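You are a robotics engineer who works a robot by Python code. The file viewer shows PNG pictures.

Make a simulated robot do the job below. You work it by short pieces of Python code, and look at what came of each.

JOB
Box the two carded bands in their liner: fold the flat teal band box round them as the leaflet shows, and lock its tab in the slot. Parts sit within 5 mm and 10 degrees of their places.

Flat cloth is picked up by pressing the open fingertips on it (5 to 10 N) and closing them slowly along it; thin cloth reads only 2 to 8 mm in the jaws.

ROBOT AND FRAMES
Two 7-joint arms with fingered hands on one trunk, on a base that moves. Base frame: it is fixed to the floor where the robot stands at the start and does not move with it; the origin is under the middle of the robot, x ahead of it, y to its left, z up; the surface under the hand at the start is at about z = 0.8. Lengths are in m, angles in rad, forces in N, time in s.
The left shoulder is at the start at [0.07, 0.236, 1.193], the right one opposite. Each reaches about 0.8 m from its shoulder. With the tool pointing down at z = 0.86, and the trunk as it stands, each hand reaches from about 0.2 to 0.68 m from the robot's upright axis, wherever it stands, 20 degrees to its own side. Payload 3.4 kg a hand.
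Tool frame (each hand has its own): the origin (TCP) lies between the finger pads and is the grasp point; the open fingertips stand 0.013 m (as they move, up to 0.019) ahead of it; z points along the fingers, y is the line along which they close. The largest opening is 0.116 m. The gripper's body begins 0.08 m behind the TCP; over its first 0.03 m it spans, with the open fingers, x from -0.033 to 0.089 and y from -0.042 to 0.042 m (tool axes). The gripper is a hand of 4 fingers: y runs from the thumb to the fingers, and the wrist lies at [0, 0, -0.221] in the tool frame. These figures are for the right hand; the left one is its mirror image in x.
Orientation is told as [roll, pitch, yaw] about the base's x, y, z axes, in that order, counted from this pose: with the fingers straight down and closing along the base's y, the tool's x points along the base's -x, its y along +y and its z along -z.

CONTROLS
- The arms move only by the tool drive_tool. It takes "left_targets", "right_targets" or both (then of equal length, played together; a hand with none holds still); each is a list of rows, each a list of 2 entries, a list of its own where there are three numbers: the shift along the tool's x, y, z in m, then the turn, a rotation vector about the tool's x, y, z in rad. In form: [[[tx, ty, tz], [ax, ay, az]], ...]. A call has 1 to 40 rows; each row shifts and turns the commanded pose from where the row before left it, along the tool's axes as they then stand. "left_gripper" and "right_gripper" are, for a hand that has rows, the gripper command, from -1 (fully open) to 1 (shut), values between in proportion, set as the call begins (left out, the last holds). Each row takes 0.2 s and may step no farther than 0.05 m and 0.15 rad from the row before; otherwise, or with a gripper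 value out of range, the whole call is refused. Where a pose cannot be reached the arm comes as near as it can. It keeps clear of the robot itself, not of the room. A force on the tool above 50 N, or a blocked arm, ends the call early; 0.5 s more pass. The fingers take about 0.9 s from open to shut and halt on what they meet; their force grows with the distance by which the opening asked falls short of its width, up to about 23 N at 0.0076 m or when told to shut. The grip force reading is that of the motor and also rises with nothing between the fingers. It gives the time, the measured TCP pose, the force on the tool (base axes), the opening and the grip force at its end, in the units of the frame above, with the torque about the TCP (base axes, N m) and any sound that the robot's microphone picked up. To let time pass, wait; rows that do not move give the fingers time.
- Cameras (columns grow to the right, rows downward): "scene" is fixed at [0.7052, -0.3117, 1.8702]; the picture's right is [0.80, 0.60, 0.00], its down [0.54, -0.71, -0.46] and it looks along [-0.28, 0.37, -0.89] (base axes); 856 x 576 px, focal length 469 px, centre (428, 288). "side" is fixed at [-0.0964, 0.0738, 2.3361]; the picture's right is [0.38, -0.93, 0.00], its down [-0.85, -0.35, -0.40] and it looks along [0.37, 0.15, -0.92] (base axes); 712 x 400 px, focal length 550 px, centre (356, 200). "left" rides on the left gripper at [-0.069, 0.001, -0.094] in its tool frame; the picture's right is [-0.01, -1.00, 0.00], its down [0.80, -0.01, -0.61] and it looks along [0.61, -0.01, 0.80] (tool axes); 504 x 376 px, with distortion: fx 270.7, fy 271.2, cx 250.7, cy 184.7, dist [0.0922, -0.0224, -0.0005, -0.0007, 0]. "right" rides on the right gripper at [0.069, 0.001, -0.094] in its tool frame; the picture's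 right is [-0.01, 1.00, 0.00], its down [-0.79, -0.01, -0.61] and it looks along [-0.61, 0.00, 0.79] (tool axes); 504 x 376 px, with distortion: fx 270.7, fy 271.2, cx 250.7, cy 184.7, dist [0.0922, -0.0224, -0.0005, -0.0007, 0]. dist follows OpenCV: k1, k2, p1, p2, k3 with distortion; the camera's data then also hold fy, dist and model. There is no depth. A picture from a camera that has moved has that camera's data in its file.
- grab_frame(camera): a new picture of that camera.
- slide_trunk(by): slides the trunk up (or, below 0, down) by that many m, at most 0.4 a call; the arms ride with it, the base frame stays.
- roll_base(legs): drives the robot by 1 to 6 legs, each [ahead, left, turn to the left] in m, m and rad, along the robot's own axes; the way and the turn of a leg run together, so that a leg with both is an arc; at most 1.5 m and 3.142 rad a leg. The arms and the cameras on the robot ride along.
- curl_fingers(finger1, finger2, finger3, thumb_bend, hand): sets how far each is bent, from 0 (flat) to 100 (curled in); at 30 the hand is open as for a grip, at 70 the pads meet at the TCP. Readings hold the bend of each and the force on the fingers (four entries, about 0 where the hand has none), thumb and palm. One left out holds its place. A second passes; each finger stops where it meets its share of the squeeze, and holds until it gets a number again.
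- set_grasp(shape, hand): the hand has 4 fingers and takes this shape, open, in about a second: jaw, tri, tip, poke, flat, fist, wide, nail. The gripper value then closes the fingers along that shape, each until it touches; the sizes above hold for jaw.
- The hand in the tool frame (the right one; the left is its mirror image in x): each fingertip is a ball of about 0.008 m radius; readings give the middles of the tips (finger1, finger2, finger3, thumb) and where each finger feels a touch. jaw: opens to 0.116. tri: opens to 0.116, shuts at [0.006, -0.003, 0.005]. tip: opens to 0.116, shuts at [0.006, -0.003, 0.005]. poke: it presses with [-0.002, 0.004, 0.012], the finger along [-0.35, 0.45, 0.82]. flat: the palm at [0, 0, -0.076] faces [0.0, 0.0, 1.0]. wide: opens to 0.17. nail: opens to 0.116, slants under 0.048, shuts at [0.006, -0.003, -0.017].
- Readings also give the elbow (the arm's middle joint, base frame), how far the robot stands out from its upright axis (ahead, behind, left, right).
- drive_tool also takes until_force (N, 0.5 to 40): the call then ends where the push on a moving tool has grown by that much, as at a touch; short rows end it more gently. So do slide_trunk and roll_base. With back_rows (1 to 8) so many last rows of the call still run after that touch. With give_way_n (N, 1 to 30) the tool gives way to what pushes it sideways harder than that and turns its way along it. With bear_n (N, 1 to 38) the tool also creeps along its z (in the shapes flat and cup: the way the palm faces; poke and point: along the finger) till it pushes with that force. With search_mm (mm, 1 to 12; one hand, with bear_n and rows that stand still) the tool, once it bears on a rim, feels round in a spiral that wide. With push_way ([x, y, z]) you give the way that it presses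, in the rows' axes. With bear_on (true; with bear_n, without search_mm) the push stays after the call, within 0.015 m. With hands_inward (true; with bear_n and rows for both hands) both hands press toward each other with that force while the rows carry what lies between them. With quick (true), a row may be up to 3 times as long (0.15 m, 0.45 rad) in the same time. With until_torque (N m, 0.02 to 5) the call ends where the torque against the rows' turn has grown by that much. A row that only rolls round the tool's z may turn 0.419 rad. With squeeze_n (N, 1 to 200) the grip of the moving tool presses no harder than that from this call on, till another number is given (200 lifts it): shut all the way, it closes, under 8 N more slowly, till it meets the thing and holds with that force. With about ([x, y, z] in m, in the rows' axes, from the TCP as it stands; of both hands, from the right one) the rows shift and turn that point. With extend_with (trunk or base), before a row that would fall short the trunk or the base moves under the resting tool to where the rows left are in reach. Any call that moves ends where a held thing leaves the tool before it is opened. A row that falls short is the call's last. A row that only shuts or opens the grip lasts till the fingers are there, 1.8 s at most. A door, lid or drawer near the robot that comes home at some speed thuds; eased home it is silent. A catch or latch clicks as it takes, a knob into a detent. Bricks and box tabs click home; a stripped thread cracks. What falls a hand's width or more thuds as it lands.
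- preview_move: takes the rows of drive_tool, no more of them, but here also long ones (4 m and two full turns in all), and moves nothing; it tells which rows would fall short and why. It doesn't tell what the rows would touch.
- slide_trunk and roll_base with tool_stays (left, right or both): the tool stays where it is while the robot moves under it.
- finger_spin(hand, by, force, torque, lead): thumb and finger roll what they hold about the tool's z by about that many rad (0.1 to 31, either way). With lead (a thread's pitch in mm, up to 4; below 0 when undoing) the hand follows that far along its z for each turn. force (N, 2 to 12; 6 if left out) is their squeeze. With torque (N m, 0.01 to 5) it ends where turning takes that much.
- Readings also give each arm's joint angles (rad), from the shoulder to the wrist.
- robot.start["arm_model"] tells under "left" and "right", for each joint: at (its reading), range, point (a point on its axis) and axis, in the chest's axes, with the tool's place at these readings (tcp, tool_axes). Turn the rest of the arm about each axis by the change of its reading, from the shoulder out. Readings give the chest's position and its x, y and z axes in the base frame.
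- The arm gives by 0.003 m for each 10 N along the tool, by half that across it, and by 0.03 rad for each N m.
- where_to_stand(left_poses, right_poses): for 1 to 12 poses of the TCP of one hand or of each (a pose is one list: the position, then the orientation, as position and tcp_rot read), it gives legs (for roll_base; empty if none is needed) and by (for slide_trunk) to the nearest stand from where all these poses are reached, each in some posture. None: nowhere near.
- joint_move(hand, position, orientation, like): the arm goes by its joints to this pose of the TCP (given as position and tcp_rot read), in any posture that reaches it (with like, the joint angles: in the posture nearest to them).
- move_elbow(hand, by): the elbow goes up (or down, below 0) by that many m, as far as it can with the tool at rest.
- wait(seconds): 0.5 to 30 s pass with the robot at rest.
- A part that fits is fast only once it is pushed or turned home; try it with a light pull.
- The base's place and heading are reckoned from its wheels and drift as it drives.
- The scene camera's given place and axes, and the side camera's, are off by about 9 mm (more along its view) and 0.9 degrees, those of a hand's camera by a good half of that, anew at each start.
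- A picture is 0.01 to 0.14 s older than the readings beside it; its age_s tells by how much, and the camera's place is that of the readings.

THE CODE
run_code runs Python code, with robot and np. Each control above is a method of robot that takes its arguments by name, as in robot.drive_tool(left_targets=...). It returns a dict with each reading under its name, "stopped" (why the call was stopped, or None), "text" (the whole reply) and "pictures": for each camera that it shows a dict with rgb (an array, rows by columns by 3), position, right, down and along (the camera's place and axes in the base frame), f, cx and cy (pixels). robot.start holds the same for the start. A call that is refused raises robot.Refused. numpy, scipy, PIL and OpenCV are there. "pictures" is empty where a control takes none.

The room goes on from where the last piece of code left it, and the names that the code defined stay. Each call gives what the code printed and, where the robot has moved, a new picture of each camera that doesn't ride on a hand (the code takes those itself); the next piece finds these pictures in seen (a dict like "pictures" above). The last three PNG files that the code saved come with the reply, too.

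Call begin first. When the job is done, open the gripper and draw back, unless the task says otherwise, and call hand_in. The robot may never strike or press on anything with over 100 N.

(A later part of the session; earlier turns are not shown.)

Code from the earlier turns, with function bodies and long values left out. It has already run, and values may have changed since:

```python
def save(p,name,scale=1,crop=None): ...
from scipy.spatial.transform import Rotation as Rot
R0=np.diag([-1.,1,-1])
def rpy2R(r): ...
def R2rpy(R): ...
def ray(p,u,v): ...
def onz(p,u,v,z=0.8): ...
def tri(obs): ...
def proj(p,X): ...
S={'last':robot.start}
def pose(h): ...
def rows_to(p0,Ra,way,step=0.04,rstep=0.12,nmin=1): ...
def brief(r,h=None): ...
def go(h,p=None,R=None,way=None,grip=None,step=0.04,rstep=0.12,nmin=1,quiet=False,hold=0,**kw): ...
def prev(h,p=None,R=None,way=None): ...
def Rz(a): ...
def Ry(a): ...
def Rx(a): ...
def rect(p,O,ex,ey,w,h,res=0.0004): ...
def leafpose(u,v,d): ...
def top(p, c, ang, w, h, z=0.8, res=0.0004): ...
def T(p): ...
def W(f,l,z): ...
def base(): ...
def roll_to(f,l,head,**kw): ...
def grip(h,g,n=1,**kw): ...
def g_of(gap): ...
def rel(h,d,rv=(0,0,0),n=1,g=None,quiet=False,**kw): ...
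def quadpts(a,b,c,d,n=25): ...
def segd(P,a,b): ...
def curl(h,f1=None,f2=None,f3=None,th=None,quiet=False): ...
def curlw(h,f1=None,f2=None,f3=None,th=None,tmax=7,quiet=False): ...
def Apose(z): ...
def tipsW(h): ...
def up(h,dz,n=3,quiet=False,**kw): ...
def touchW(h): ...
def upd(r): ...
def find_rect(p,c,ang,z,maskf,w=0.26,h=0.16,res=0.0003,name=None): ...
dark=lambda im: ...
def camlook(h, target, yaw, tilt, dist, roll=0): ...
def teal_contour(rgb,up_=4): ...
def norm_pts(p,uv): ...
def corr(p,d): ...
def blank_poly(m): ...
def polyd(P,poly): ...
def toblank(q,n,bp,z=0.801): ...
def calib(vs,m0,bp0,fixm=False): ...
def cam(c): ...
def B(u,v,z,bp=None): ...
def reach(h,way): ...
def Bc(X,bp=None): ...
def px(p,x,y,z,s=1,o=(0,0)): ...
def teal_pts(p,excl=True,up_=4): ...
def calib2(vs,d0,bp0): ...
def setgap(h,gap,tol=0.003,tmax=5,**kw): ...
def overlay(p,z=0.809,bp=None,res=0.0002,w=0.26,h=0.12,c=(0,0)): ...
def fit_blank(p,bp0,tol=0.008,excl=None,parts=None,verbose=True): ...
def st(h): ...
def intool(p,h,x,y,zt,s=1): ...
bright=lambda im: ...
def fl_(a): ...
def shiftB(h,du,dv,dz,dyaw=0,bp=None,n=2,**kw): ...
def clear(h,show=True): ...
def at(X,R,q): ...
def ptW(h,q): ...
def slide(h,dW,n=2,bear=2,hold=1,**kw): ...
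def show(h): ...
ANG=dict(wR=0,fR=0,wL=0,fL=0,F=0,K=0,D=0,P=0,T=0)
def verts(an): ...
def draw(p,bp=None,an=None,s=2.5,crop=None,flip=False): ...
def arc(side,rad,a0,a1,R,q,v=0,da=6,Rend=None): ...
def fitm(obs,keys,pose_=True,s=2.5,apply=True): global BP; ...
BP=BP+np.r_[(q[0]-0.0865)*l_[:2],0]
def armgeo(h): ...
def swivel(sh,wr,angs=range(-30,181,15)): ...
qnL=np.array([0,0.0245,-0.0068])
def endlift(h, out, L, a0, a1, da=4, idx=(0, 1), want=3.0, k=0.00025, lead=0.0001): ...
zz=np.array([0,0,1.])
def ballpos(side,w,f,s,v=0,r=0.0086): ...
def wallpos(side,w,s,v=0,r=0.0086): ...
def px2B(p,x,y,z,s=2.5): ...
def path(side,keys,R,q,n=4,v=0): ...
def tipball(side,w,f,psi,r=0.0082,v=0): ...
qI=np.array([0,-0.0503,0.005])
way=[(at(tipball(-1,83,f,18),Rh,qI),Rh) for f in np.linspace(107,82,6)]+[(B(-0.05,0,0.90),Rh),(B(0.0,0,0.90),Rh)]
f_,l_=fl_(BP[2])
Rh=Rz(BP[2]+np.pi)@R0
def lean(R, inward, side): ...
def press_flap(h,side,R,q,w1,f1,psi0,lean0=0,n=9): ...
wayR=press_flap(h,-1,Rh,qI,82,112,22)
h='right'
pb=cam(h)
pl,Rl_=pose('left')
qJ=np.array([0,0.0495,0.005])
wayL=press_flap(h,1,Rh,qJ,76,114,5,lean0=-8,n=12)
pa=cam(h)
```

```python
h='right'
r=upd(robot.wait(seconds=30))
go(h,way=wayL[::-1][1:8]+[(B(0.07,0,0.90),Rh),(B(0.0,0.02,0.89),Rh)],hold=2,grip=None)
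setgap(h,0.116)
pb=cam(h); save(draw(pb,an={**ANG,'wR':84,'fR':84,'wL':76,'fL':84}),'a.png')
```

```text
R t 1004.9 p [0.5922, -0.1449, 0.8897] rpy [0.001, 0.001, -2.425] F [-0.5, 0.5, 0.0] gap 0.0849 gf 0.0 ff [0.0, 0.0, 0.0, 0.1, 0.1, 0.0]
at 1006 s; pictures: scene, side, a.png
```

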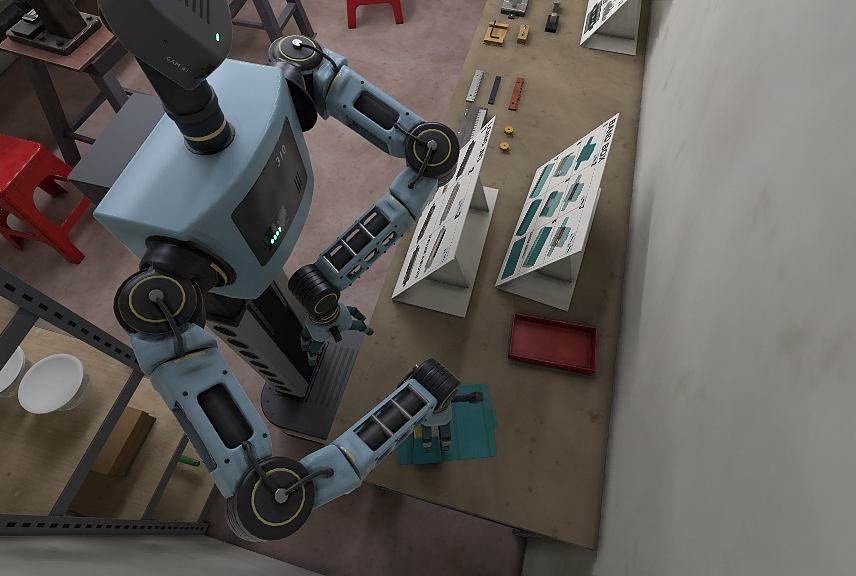

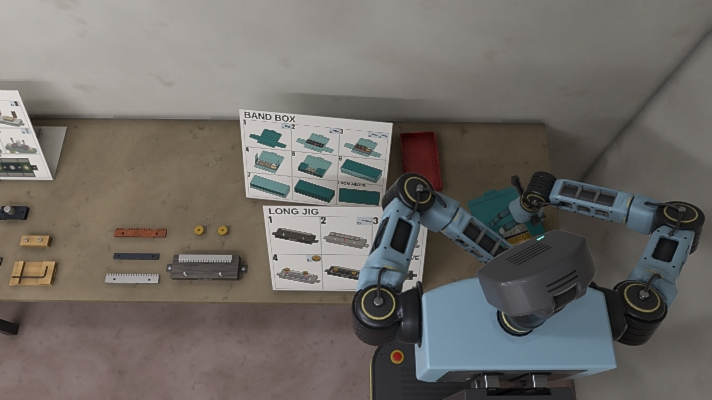

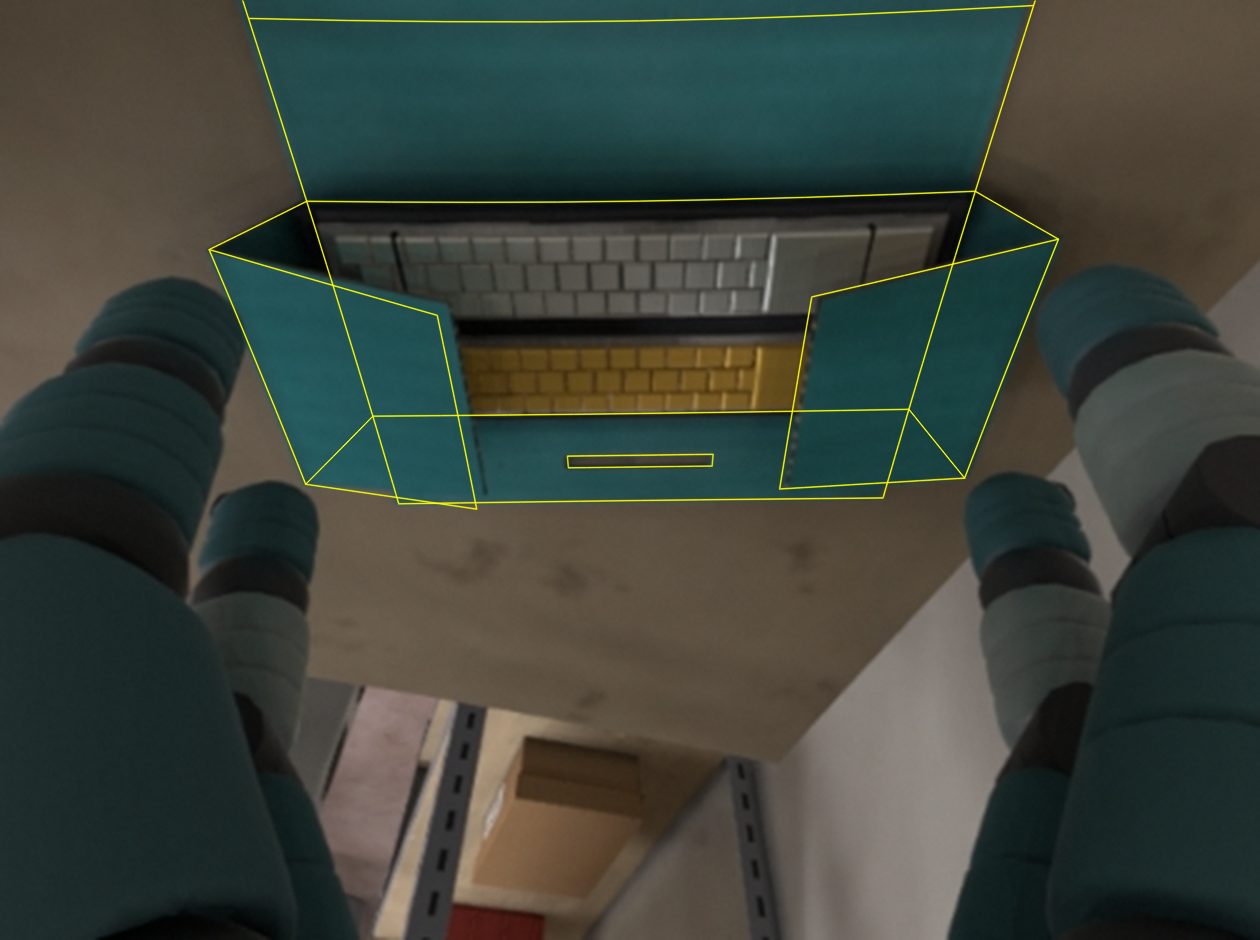

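```python
fitm([(pb,{'tRb':(817,297),'tRf':(787,488),'wRb':(1057,240),'wRf':(965,478),'FL':(398,503),'FR':(882,499),'cLb':(306,202),'cRb':(973,192),'wLb':(208,250),'wLf':(305,485),'tLb':(451,304),'tLf':(486,495)})],['wR','fR','wL','fL'])
f_,l_=fl_(BP[2]); Rh=Rz(BP[2]+np.pi)@R0
h='right'
go(h,B(0,0.11,0.90),Rh,grip=g_of(0.08))
r=upd(robot.slide_trunk(by=-0.09,tool_stays='both')); print(r['chest position'],r['stopped']); clear('left'); clear('right')
RF=Rz(BP[2]+np.pi/2)@R0@Rx(0.13); print(RF[:,2]@f_,RF@qnL@f_)
h='left'
r=upd(robot.set_grasp(shape='nail',hand=h)); setgap(h,0.02); print(S['last']['left_fingertips'])
wayl=[(B(0.0,-0.07,0.89),RF)]
print(reach(h,wayl+[(B(0.0,-0.055,0.797),RF)]))
```

```text
pose [ 0.5755 -0.1597  0.7164] shift [ 0.0002 -0.0002] -0.0003 {'wR': 82.3, 'fR': 85.2, 'wL': 76.2, 'fL': 90.1} res {'tRf': [-1.8, 0.8], 'wRb': [1.7, -0.2]}
R t 1007.2 p [0.6572, -0.0878, 0.8991] rpy [-0.001, -0.003, -2.426] F [0.6, -0.2, 0.4] gap 0.0825 gf 0.0 ff [0.1, 0.1, 0.0, 0.0, 0.0, 0.0]
[0.1342, -0.1323, 1.2379] None
left clear {'jig': (0.086, 'elbow'), 'bb': (0.264, 'elbow'), 'wallR': (0.422, 'f1'), 'wallB': (0.399, 'elbow')} elbow [ 0.405 -0.005  1.217] tcp [ 0.261 -0.266  0.951]
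right clear {'jig': (0.216, 'wrist'), 'bb': (0.293, 'f3'), 'wallR': (0.146, 'elbow'), 'wallB': (0.199, 'cam')} elbow [ 0.376 -0.546  1.192] tcp [ 0.577 -0.327  0.9  ]
0.12963414261969486 -0.025174778565826235
[[-0.0189, 0.0173, -0.0188], [0.0186, 0.0185, -0.017], [0.0186, -0.0182, -0.0174], [-0.0193, -0.0179, -0.0171]]
left hand would fall short: row 2, 3 (row 2: the arm would meet the robot's body; short by 0.049 m and 0.105 rad; no clear posture reaches the last pose from here; it does with the base 0.0 m ahead and -0.1 to the left; it does with the tool turned by [-0.192, -0.175, -0.035] rad about the base axes; with extend_with the robot looks for a place from which the rows are in reach)
left fingertips at 
False
at 1012 s; pictures: scene, side
```

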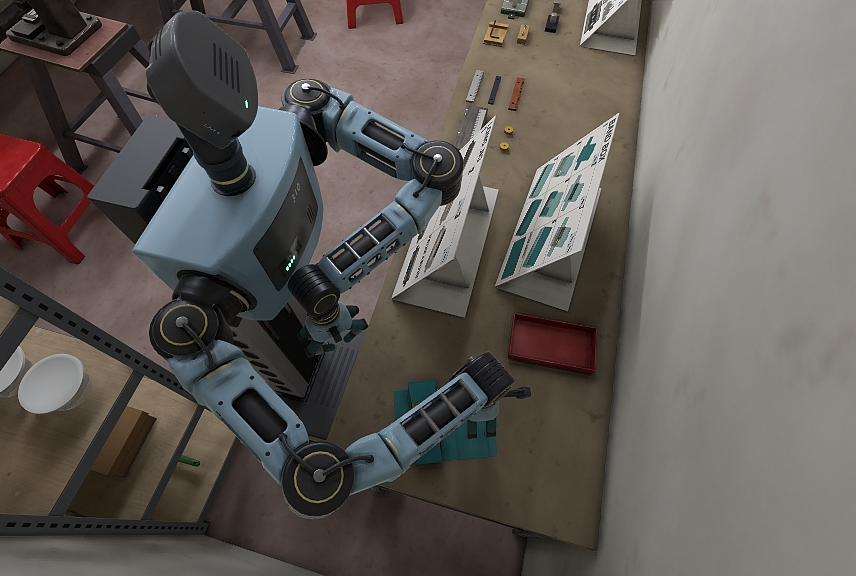

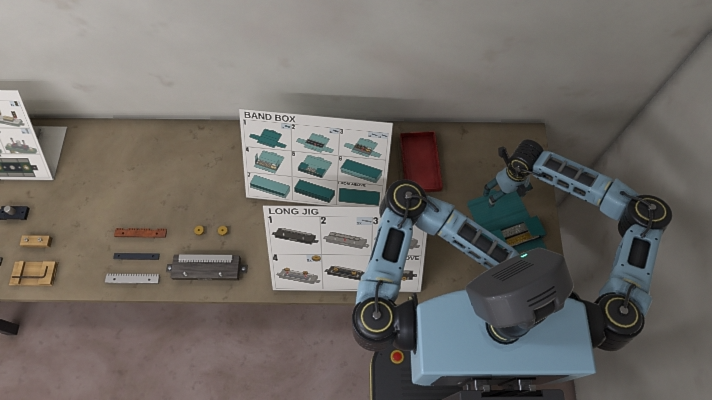

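```python
h='right'
f_,l_=fl_(BP[2])
Rr=Rot.from_rotvec(-0.22*f_).as_matrix()@Rz(BP[2]+np.pi/2)@R0
qR=np.array([-0.019,0,0.0145]); print(Rr[:,2]@l_, Rr@qR@l_)
way=[(B(-0.05,0.05,0.91),Rz(BP[2]+0.75*np.pi)@R0),(at(B(-0.0815-0.012,0,0.885),Rr,qR),Rr)]
print(reach(h,way+[(at(B(-0.0815-0.012,0,0.80),Rr,qR),Rr),(at(B(-0.005,0,0.80),Rr,qR),Rr)]))
go(h,way=way,grip=g_of(0.088),hold=1); setgap(h,0.088); clear(h)
go(h,at(B(-0.0815-0.012,0,0.845),Rr,qR),Rr,hold=2); clear(h)
pa=cam(h); save(draw(pa),'a.png')
```

```text
-0.2182296230808693 0.015377722002608899
True
R t 1015.9 p [0.6472, -0.2412, 0.9025] rpy [0.001, 0.22, 2.288] F [-1.2, -0.4, 0.3] gap 0.0875 gf 0.1 ff [0.0, 0.1, 0.1, 0.1, 0.0, 0.0]
right clear {'jig': (0.283, 'wrist'), 'bb': (0.418, 'wrist'), 'wallR': (0.057, 'elbow'), 'wallB': (0.293, 'f3')} elbow [ 0.288 -0.635  1.194] tcp [ 0.511 -0.465  0.903]
R t 1017.0 p [0.6467, -0.2421, 0.8636] rpy [0.001, 0.22, 2.288] F [0.1, -0.9, -0.2] gap 0.0875 gf 0.1 ff [0.1, 0.1, 0.0, 0.0, 0.0, 0.0]
right clear {'jig': (0.281, 'wrist'), 'bb': (0.414, 'wrist'), 'wallR': (0.064, 'elbow'), 'wallB': (0.294, 'f3')} elbow [ 0.298 -0.628  1.185] tcp [ 0.51  -0.465  0.864]
at 1017 s; pictures: scene, side, a.png
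```

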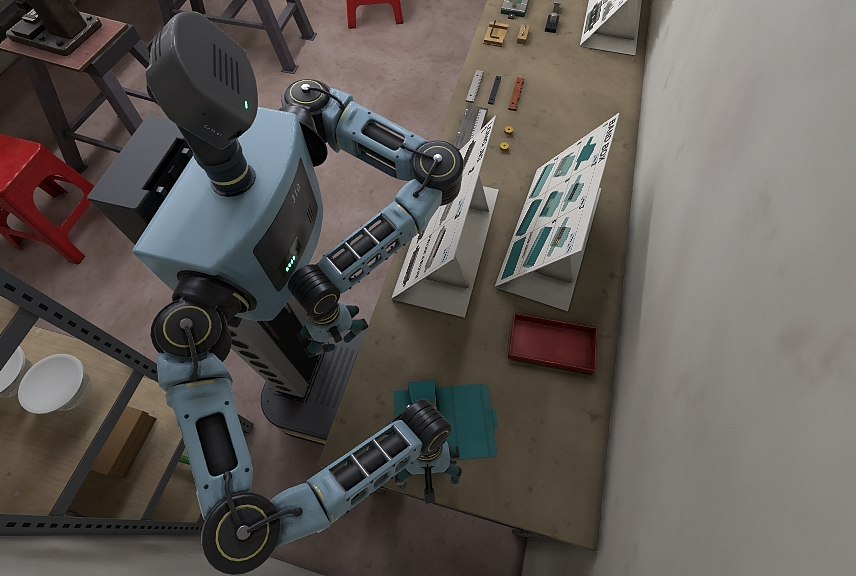

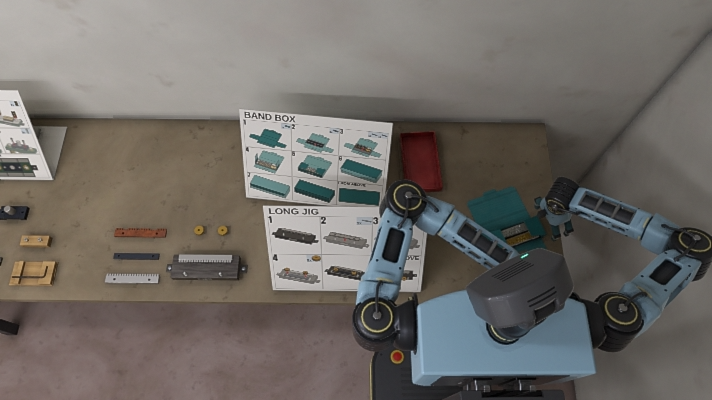

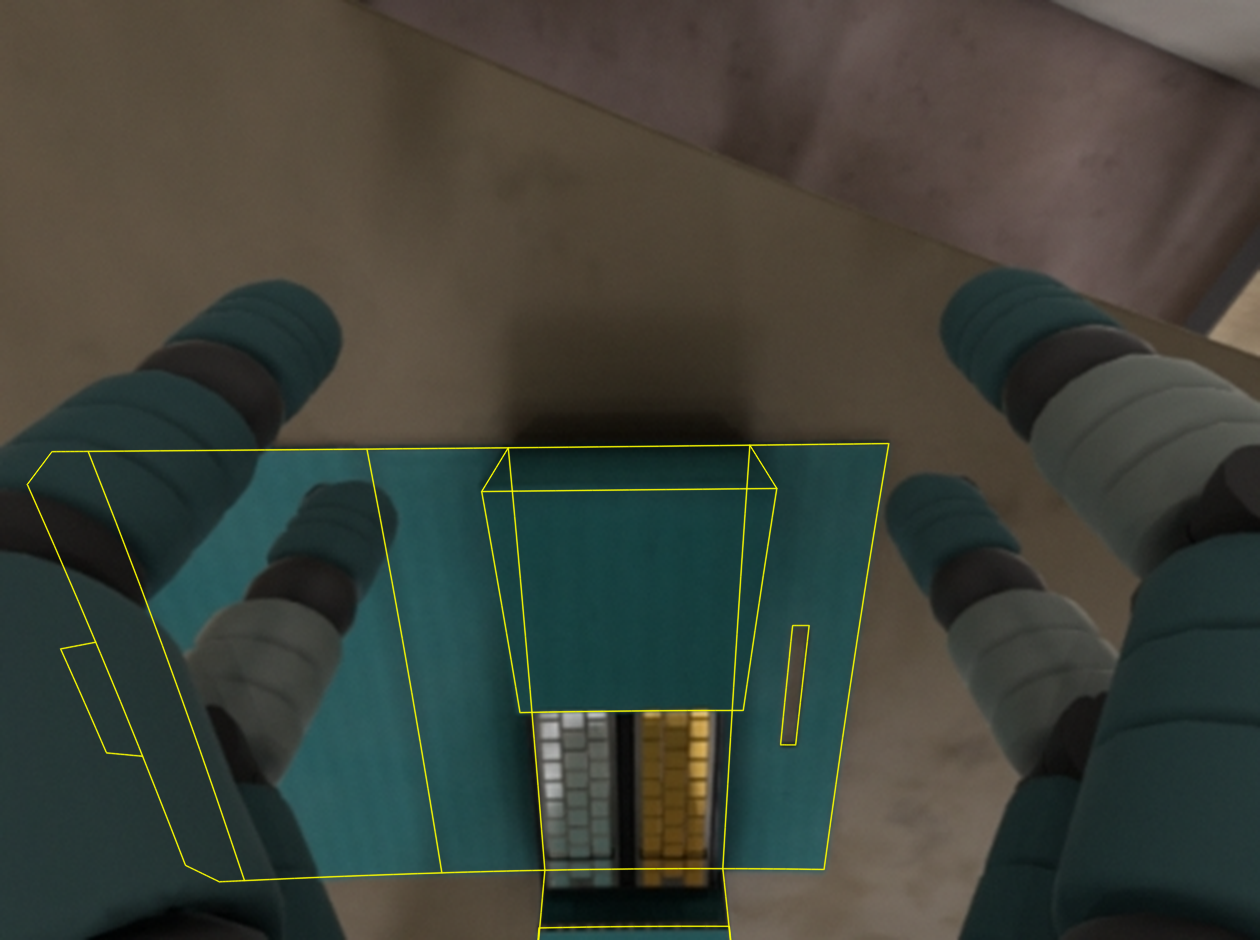

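```python
h='right'
go(h,at(B(-0.0815-0.012,0.001,0.809),Rr,qR),Rr,hold=2,quiet=True); clear(h)
up(h,-0.014,n=4,until_force=2,quiet=True)
r=slide(h,[0,0,0],n=1,bear=3); show(h)
r=slide(h,0.03*l_,n=10,bear=3); show(h)
r=slide(h,0.055*l_,n=16,bear=3); show(h); q=Bc(ptW(h,qR)); print(q)
BP=BP+np.r_[(q[0]+0.0865)*l_[:2],0]
shiftB(h,-0.003,0,0,n=1)
up(h,0.07,n=4); clear(h)
go(h,way=[(B(-0.03,0.05,0.91),Rz(BP[2]+0.75*np.pi)@R0),(B(0,0.06,0.89),Rh)],hold=2,grip=-1); setgap(h,0.116); clear(h)
pa=cam(h); save(draw(pa),'a.png'); print(T(B(0,0,0.8)))
```

```text
right clear {'jig': (0.283, 'wrist'), 'bb': (0.41, 'wrist'), 'wallR': (0.073, 'elbow'), 'wallB': (0.292, 'f3')} elbow [ 0.304 -0.619  1.174] tcp [ 0.512 -0.466  0.827]
R t 1019.5 p [0.648, -0.2399, 0.8172] rpy [0.001, 0.219, 2.29] F [-0.5, 0.1, -0.8] gap 0.0874 gf 0.0 ff [0.0, 0.2, 0.0, 0.0, 0.1, 0.0]
  STOPPED: stopped in row 4 (right hand): the force on the tool changed by as much as was asked; the commanded pose now lies on the row's line, as far along as the tool got
F(u,v,z) [-0.8 -0.   3.8] ff [0.0, 2.3, 1.1, 0.0, 0.0, 0.1] touch [None, [-0.0883, -0.0565, 0.8004], [-0.0886, 0.0595, 0.7993], None] 
F(u,v,z) [-3.2  0.4  2.7] ff [0.0, 2.0, 1.7, 0.0, 0.0, 0.1] touch [None, [-0.0608, -0.0569, 0.8002], [-0.0607, 0.0561, 0.8008], None] 
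F(u,v,z) [-1.1  0.4  2. ] ff [0.0, 1.8, 1.3, 0.0, 0.0, 0.0] touch [None, [-0.0027, -0.0566, 0.8002], [-0.0031, 0.057, 0.801], None] 
[-0.0073  0.0002  0.7989]
R t 1028.6 p [0.5925, -0.1786, 0.8868] rpy [-0.001, 0.22, 2.288] F [0.6, -0.1, -0.7] gap 0.0874 gf 0.1 ff [0.1, 0.0, 0.1, 0.0, 0.0, 0.0]
right clear {'jig': (0.202, 'wrist'), 'bb': (0.359, 'wrist'), 'wallR': (0.091, 'elbow'), 'wallB': (0.321, 'f3')} elbow [ 0.328 -0.601  1.176] tcp [ 0.484 -0.386  0.887]
R t 1031.9 p [0.5697, -0.0613, 0.8884] rpy [0.001, -0.001, -2.43] F [0.0, 0.4, 0.7] gap 0.1158 gf 0.1 ff [0.1, 0.0, 0.1, 0.0, 0.1, 0.0]
right clear {'jig': (0.136, 'wrist'), 'bb': (0.239, 'f3'), 'wallR': (0.156, 'elbow'), 'wallB': (0.27, 'cam')} elbow [ 0.378 -0.536  1.178] tcp [ 0.506 -0.269  0.888]
[ 0.449 -0.288  0.8  ]
at 1032 s; pictures: scene, side, a.png
```

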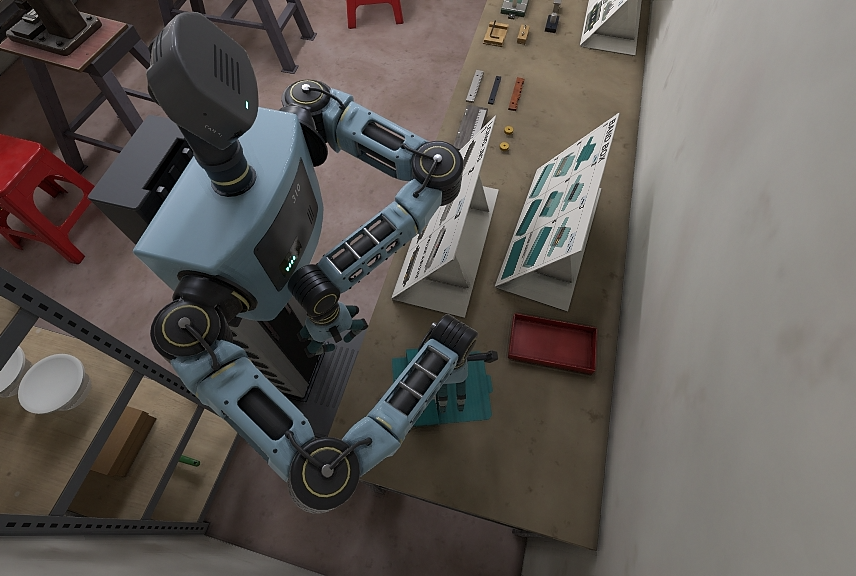

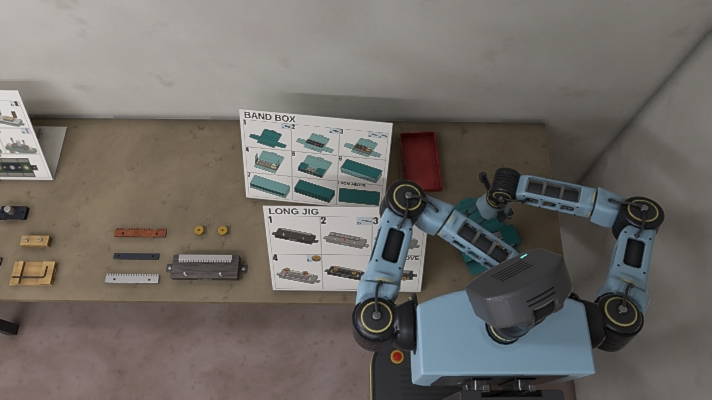

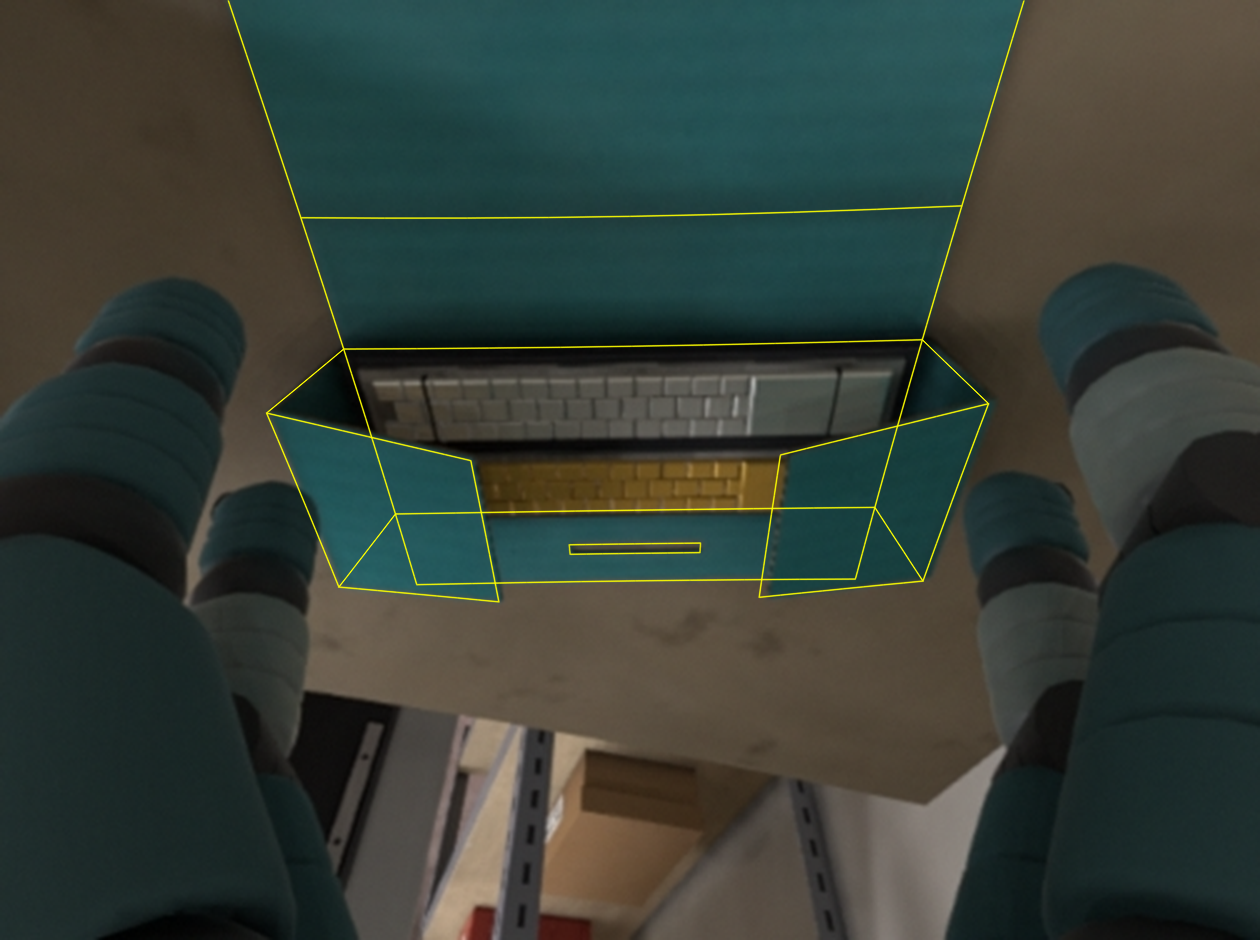

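```python
fitm([(pa,{'tRb':(787,456),'tRf':(767,595),'wRb':(991,404),'wRf':(924,581),'cLb':(346,349),'cRb':(924,340),'wLb':(267,413),'wLf':(339,588),'tLb':(474,463),'tLf':(499,602),'s1R':(700,553),'s1L':(572,555)})],['wR','fR','wL','fL'])
f_,l_=fl_(BP[2]); Rh=Rz(BP[2]+np.pi)@R0
h='right'
go(h,B(0,0.112,0.85),Rh,grip=g_of(0.08),quiet=True); setgap(h,0.08)
go(h,B(0,0.112,0.825),Rh,hold=2,quiet=True)
up(h,-0.015,n=3,until_force=3,quiet=True)
r=slide(h,[0,0,0],n=2,bear=10,bear_on=True); show(h); clear(h)
h='left'
RF=Rz(BP[2]+np.pi/2)@R0@Rx(0.12)
qn2=np.array([0,0.0150,-0.0086])
wayl=[(at(B(0.0,-0.074,0.86),RF,qn2),RF)]
ok=reach(h,wayl+[(at(B(0.0,-0.074,0.80),RF,qn2),RF),(at(B(0.0,-0.035,0.835),RF,qn2),RF)]); print(ok)
if ok:
    go(h,way=wayl,hold=2); clear(h)
    go(h,at(B(0.0,-0.074,0.82),RF,qn2),RF,hold=2); clear(h)
    pa=cam(h); save(draw(pa),'a.png')
```

```text
pose [ 0.5236 -0.1006  0.7155] shift [-0.0006 -0.0003] -0.0009 {'wR': 81.0, 'fR': 86.3, 'wL': 75.8, 'fL': 90.3} res {}
R t 1036.0 p [0.6089, -0.0258, 0.8145] rpy [0.001, -0.002, -2.428] F [-0.2, 0.3, 0.0] gap 0.0784 gf 0.1 ff [0.0, 0.0, 0.0, 0.0, 0.3, 0.0]
  STOPPED: stopped in row 3 (right hand): the force on the tool changed by as much as was asked; the commanded pose now lies on the row's line, as far along as the tool got
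F(u,v,z) [-0.4  0.3 12.4] ff [3.3, 2.2, 4.4, 0.1, 2.1, 0.0] touch [[-0.0525, 0.1303, 0.8014], [-0.0521, 0.0931, 0.8015], [0.0534, 0.0935, 0.8011], [0.0541, 0.1323, 0.8013]] 
right clear {'jig': (0.127, 'f3'), 'bb': (0.224, 'f3'), 'wallR': (0.209, 'elbow'), 'wallB': (0.222, 'cam')} elbow [ 0.385 -0.483  1.142] tcp [ 0.555 -0.251  0.814]
True
L t 1038.9 p [0.4806, -0.1378, 0.8544] rpy [-0.124, -0.004, 2.283] F [0.3, 0.0, -0.2] gap 0.0194 gf 0.0 ff [0.0, 0.0, 0.0, 0.1, 0.1, 0.0]
left clear {'jig': (0.06, 'elbow'), 'bb': (0.261, 'elbow'), 'wallR': (0.382, 'wrist'), 'wallB': (0.41, 'elbow')} elbow [ 0.394 -0.032  1.182] tcp [ 0.395 -0.307  0.854]
L t 1040.4 p [0.4809, -0.1383, 0.8136] rpy [-0.112, 0.003, 2.292] F [-0.3, -0.5, -0.1] gap 0.0194 gf 0.1 ff [0.0, 0.1, 0.1, 0.0, 0.1, 0.0]
left clear {'jig': (0.044, 'elbow'), 'bb': (0.257, 'elbow'), 'wallR': (0.383, 'wrist'), 'wallB': (0.42, 'elbow')} elbow [ 0.384 -0.036  1.152] tcp [ 0.395 -0.307  0.814]
at 1040 s; pictures: scene, side, a.png
```

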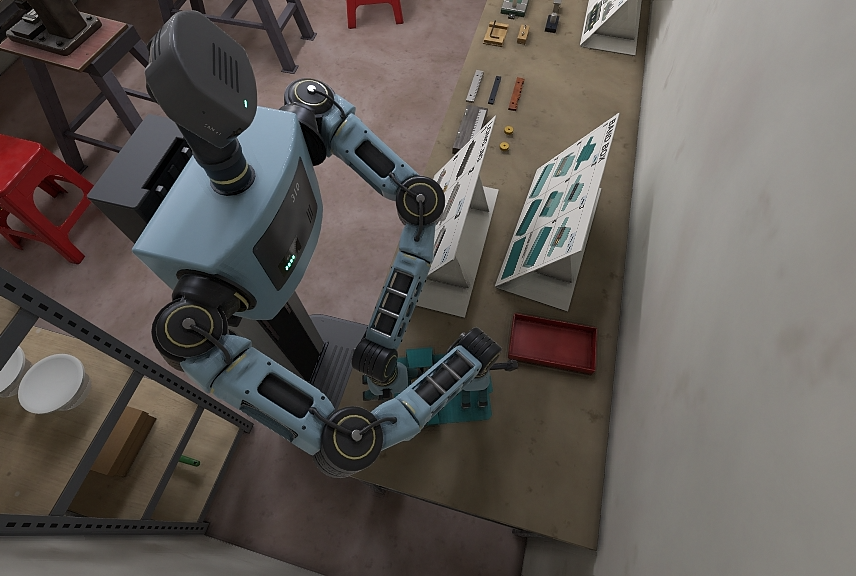

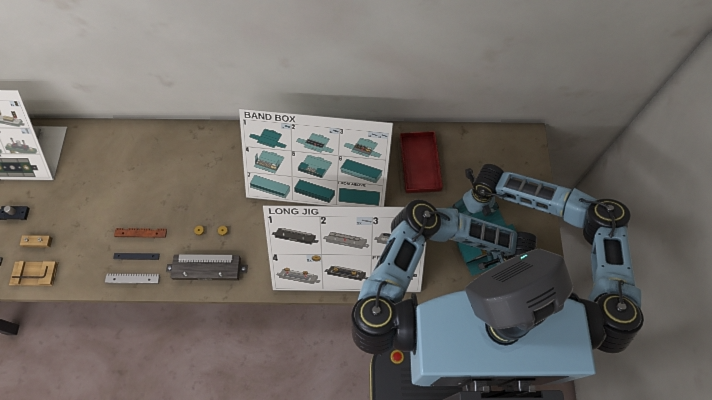

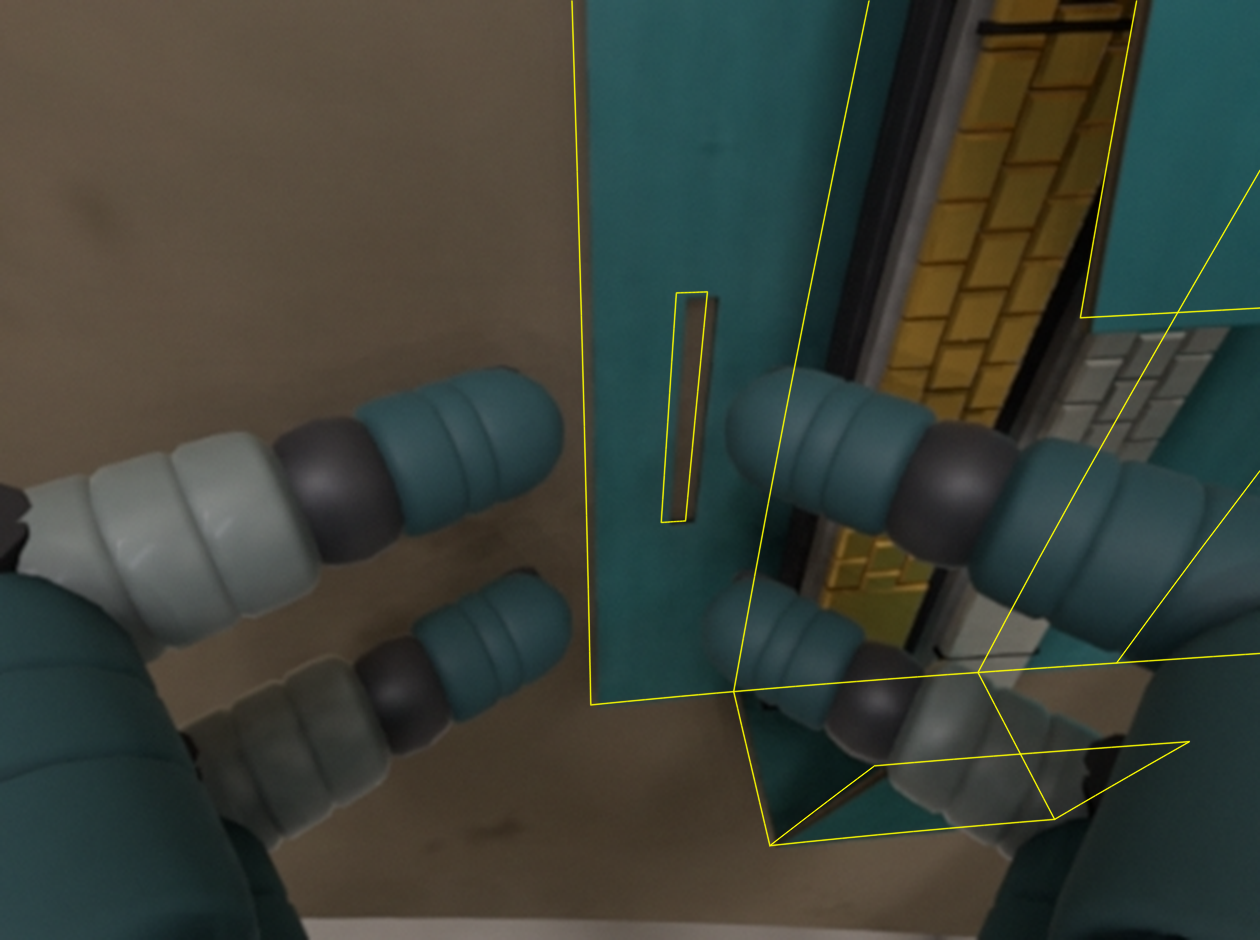

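```python
h='left'
go(h,at(B(0.002,-0.0735,0.808),RF,qn2),RF,hold=2,quiet=True); c=clear(h); print(Bc(ptW(h,qn2)))
up(h,-0.014,n=5,until_force=2,quiet=True)
r=slide(h,[0,0,0],n=1,bear=2); show(h); clear(h); print(Bc(ptW(h,qn2)))
for i in range(8):
    r=slide(h,0.0015*f_,n=1,bear=2,hold=2); show(h); print(Bc(ptW(h,qn2)))
    if -np.array(r['left_contact_force'])@f_>3.2: break
pa=cam('left'); save(draw(pa),'a.png')
```

```text
left clear {'jig': (0.042, 'elbow'), 'bb': (0.257, 'elbow'), 'wallR': (0.385, 'wrist'), 'wallB': (0.423, 'elbow')} elbow [ 0.381 -0.035  1.146] tcp [ 0.393 -0.306  0.801]
[ 0.0017 -0.0742  0.8079]
L t 1042.5 p [0.479, -0.1381, 0.7944] rpy [-0.122, 0.004, 2.283] F [-0.2, -0.7, 0.6] gap 0.0194 gf 0.0 ff [0.0, 0.1, 0.0, 0.1, 0.1, 0.0]
  STOPPED: stopped in row 5 (left hand): the force on the tool changed by as much as was asked; the commanded pose now lies on the row's line, as far along as the tool got
F(u,v,z) [-0.4 -0.8  2.6] ff [1.8, 0.5, 0.1, 0.1, 0.0, 0.0] touch [[0.0216, -0.0751, 0.8008], [-0.0146, -0.0759, 0.7999], None, None] 
left clear {'jig': (0.04, 'elbow'), 'bb': (0.256, 'elbow'), 'wallR': (0.384, 'wrist'), 'wallB': (0.425, 'elbow')} elbow [ 0.379 -0.034  1.141] tcp [ 0.393 -0.306  0.793]
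[ 0.0011 -0.0746  0.8   ]
F(u,v,z) [ 0.  -0.9  1.7] ff [2.0, 0.2, 0.1, 0.0, 0.1, 0.0] touch [[0.0218, -0.0737, 0.7994], None, None, None] 
[ 0.0013 -0.0738  0.8003]
F(u,v,z) [0.6 0.1 1.8] ff [1.6, 0.0, 0.0, 0.0, 0.0, 0.1] touch [[0.0215, -0.0728, 0.7996], None, None, None] 
[ 0.0019 -0.0715  0.8   ]
F(u,v,z) [ 0.3 -0.   1.8] ff [1.8, 0.1, 0.0, 0.0, 0.1, 0.0] touch [[0.0215, -0.0712, 0.8003], None, None, None] 
[ 0.0014 -0.0699  0.8011]
F(u,v,z) [-0.2 -1.3  2.6] ff [3.4, 0.0, 0.0, 0.0, 0.0, 0.0] touch [[0.021, -0.0698, 0.799], None, None, None] 
[ 0.002  -0.0696  0.7997]
F(u,v,z) [ 0.  -0.6  3.4] ff [3.1, 0.0, 0.1, 0.0, 0.1, 0.1] touch [[0.0211, -0.0673, 0.8002], None, None, None] 
[ 0.0027 -0.0668  0.8012]
F(u,v,z) [-0.  -0.1  2.2] ff [1.4, 0.1, 0.1, 0.0, 0.0, 0.0] touch [[0.0227, -0.0676, 0.8003], None, None, None] 
[ 0.0029 -0.0665  0.8009]
F(u,v,z) [-1.1 -0.9  1.9] ff [1.4, 0.0, 0.0, 0.1, 0.1, 0.0] touch [[0.0202, -0.0642, 0.7997], None, None, None] 
[ 0.001  -0.0635  0.8004]
F(u,v,z) [-0.3 -2.5  4. ] ff [3.8, 0.1, 0.0, 0.1, 1.0, 0.0] touch [[0.0222, -0.0624, 0.8001], None, None, [0.0215, -0.0187, 0.8136]] 
[ 0.0023 -0.0613  0.801 ]
at 1053 s; pictures: scene, side, a.png
```

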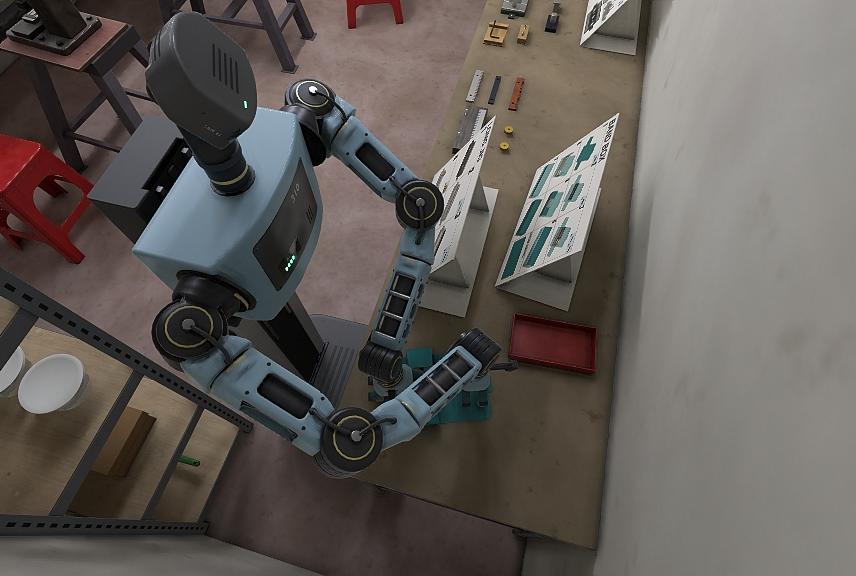

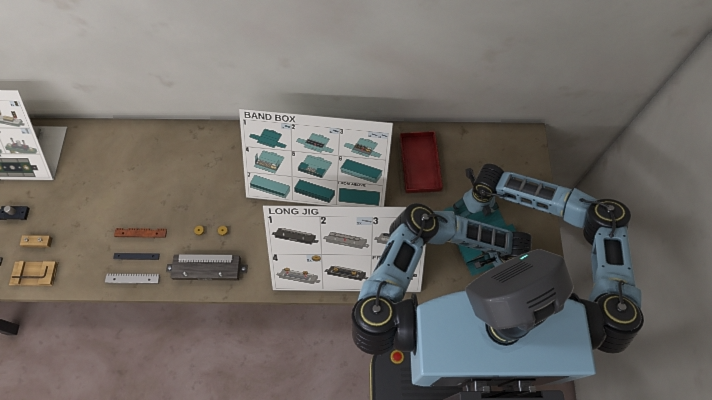

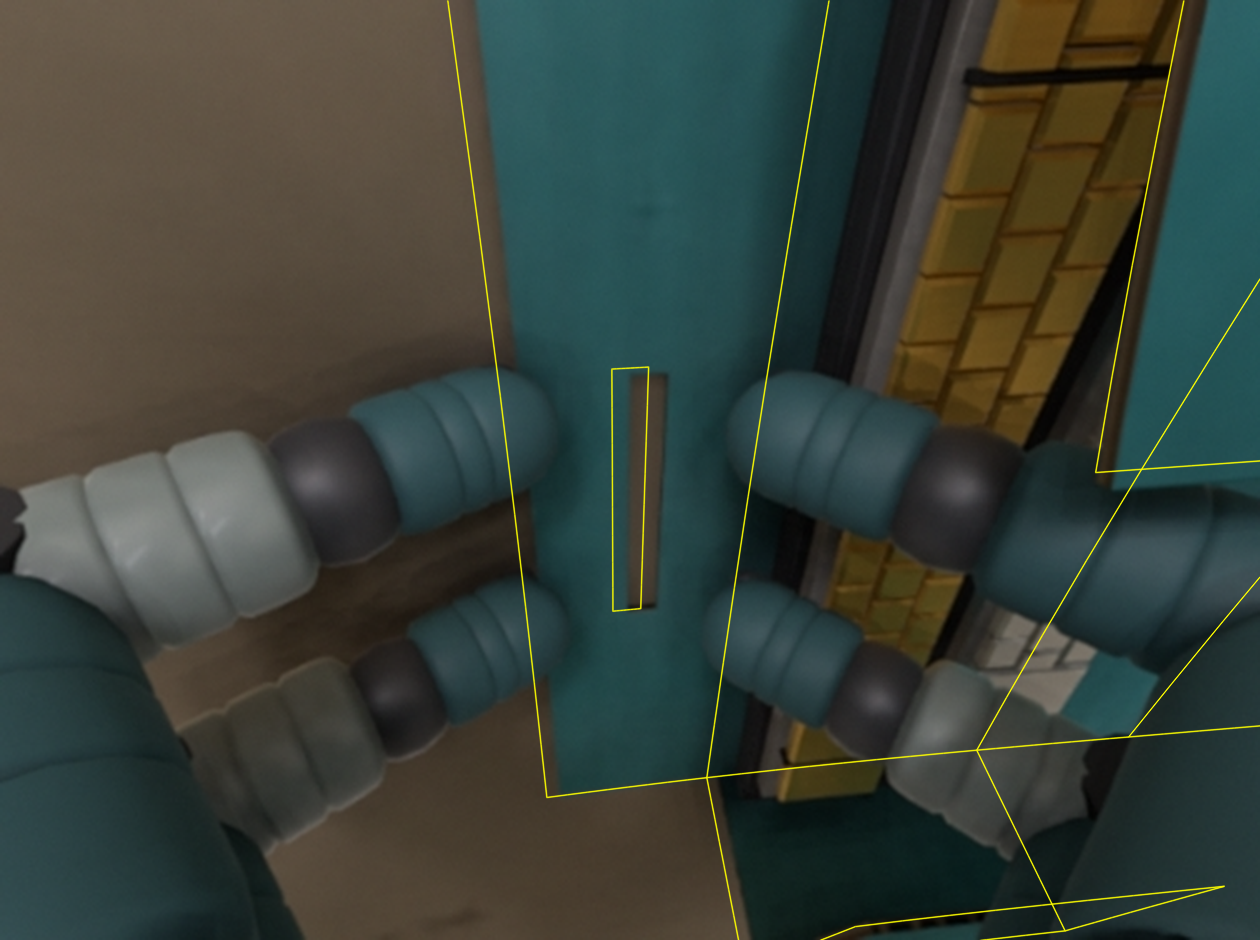

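```python
h='left'
shiftB(h,0,0.0008,0.0004,n=1); show(h)
a=endlift(h,-f_,0.0344,0,25,da=5,want=4.0)
pa=cam('left'); save(draw(pa,an={**ANG,'F':a}),'a.png')
```

```text
F(u,v,z) [ 0.7 -3.   2.4] ff [3.3, 0.2, 0.1, 0.1, 0.5, 0.0] touch [[0.0222, -0.0614, 0.8003], None, None, [0.0221, -0.0193, 0.8135]] 
5 F(u,v,z) [-0.1 -3.4  0.1] ff [2.5, 0.0, 0.0, 0.0, 0.1, 0.1] touch [[0.0226, -0.0631, 0.8016], None, None, None] 
10 F(u,v,z) [ 0.1 -4.5  0.2] ff [3.5, 1.0, 0.0, 0.0, 0.1, 0.0] touch [[0.0226, -0.063, 0.805], [-0.012, -0.0641, 0.8056], None, None] 
15 F(u,v,z) [ 1.4 -4.9  0.3] ff [4.4, 0.7, 0.0, 0.0, 0.1, 0.0] touch [[0.023, -0.0635, 0.8066], [-0.0122, -0.0624, 0.8071], None, None] 
20 F(u,v,z) [ 0.6 -6.4  0.3] ff [3.7, 2.1, 0.0, 0.0, 0.0, 0.1] touch [[0.0226, -0.0622, 0.8112], [-0.0143, -0.062, 0.8116], None, None] 
25 F(u,v,z) [ 0.5 -4.7 -0.5] ff [3.7, 0.8, 0.0, 0.0, 0.1, 0.0] touch [[0.023, -0.0599, 0.8133], [-0.0127, -0.0605, 0.8142], None, None]
at 1058 s; pictures: scene, side, a.png
```

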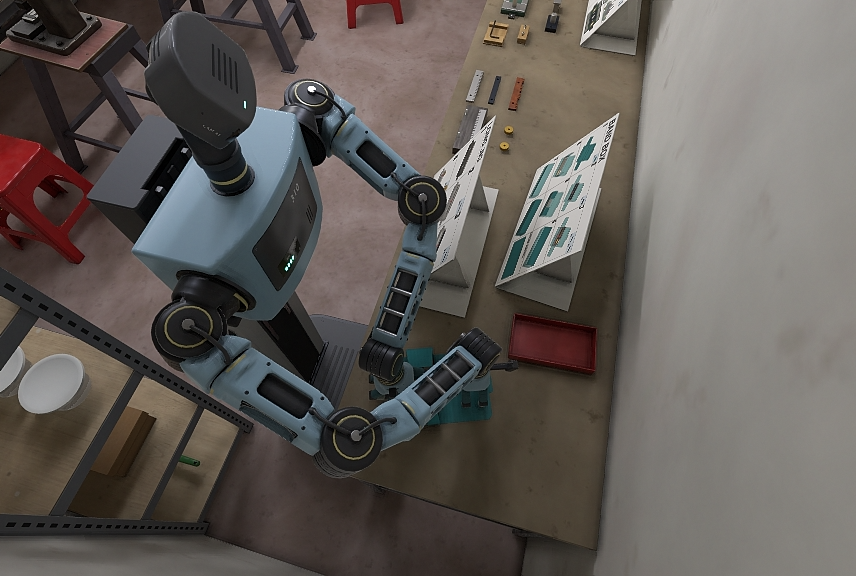

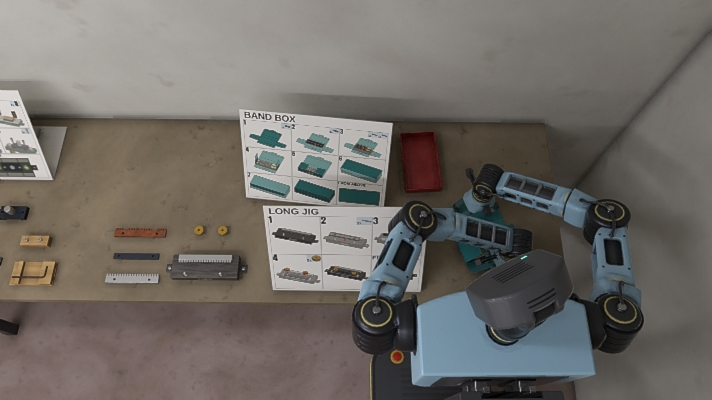

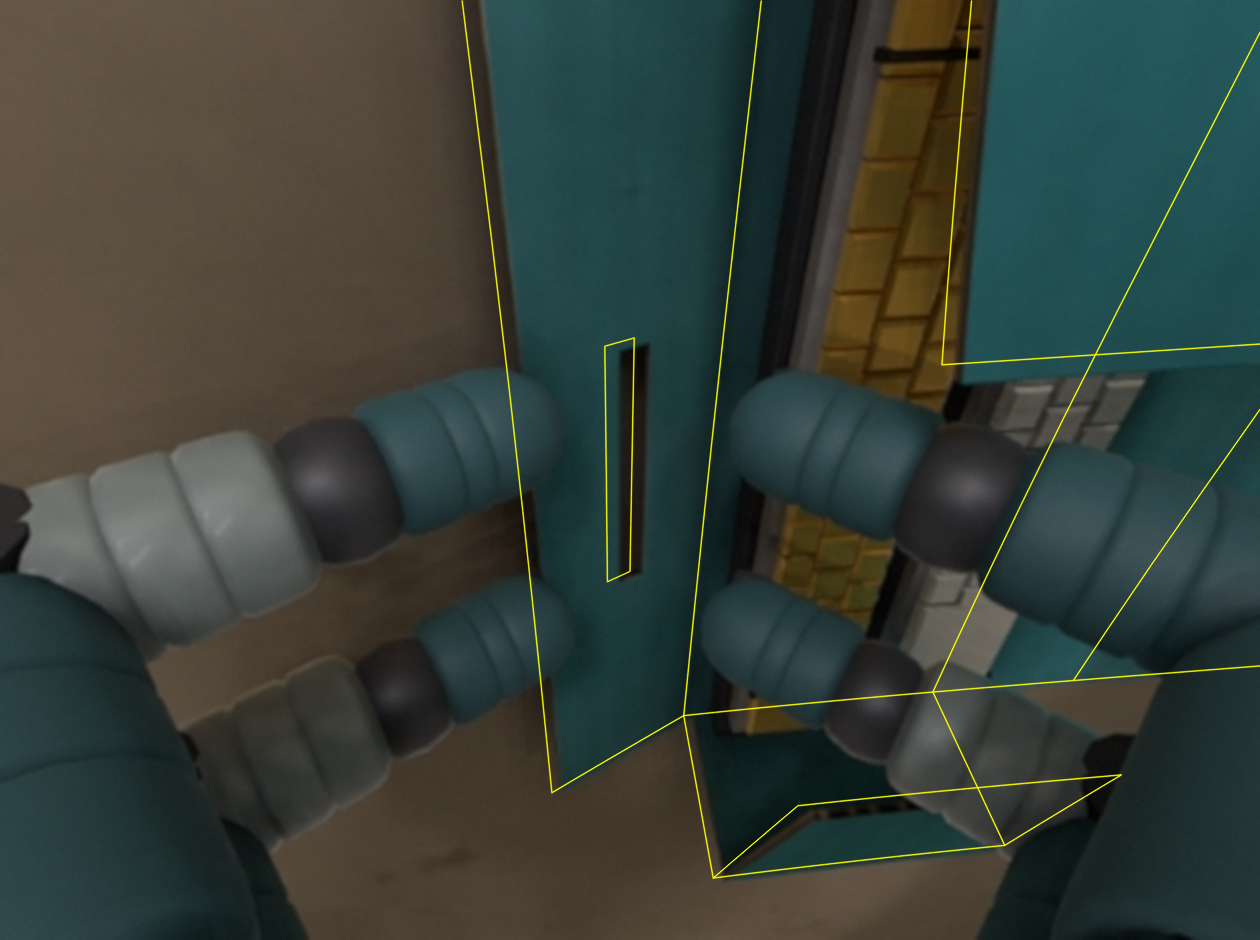

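```python
h='left'
a=endlift(h,-f_,0.0344,25,75,da=5,want=3.5)
pa=cam('left'); save(draw(pa,an={**ANG,'F':a}),'a.png')
r=upd(robot.wait(seconds=8)); show(h)
p,R=pose(h); way=[]
for b in (68,61,55):
    way.append((p+0.0344*(-(np.cos(np.radians(b))-np.cos(np.radians(a)))*f_+(np.sin(np.radians(b))-np.sin(np.radians(a)))*zz)+0.0008*(75-b)/7*(zz*0.9-f_*0.4),R))
way.append((way[-1][0]-0.008*f_+0.012*zz,R))
go(h,way=way,hold=2); setgap(h,0.044); clear(h); print(S['last']['left_fingertips'])
pb=cam('left'); save(draw(pb,an={**ANG,'F':55}),'b.png')
```

```text
30 F(u,v,z) [ 0.6 -3.7 -0.2] ff [3.8, 0.0, 0.0, 0.0, 0.0, 0.1] touch [[0.0214, -0.06, 0.8165], None, None, None] 
35 F(u,v,z) [ 0.1 -0.2  0.7] ff [0.0, 0.1, 0.0, 0.0, 0.0, 0.1] touch None 
40 F(u,v,z) [-0.6  1.  -0.7] ff [0.1, 0.1, 0.0, 0.1, 0.1, 0.0] touch None 
lost
F(u,v,z) [-0.4 -0.2  0.6] ff [0.0, 0.0, 0.1, 0.0, 0.0, 0.0] touch None 
L t 1069.6 p [0.4926, -0.1246, 0.8356] rpy [-0.122, 0.006, 2.283] F [0.9, 0.3, 0.4] gap 0.021 gf 0.1 ff [0.0, 0.1, 0.0, 0.0, 0.0, 0.0]
left clear {'jig': (0.049, 'elbow'), 'bb': (0.254, 'elbow'), 'wallR': (0.391, 'wrist'), 'wallB': (0.412, 'elbow')} elbow [ 0.392 -0.02   1.167] tcp [ 0.411 -0.299  0.836]
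[[-0.0189, 0.0271, -0.0154], [0.0191, 0.0276, -0.0151], [0.0184, -0.0275, -0.0149], [-0.0185, -0.0265, -0.0146]]
at 1070 s; pictures: scene, side, a.png, b.png
```

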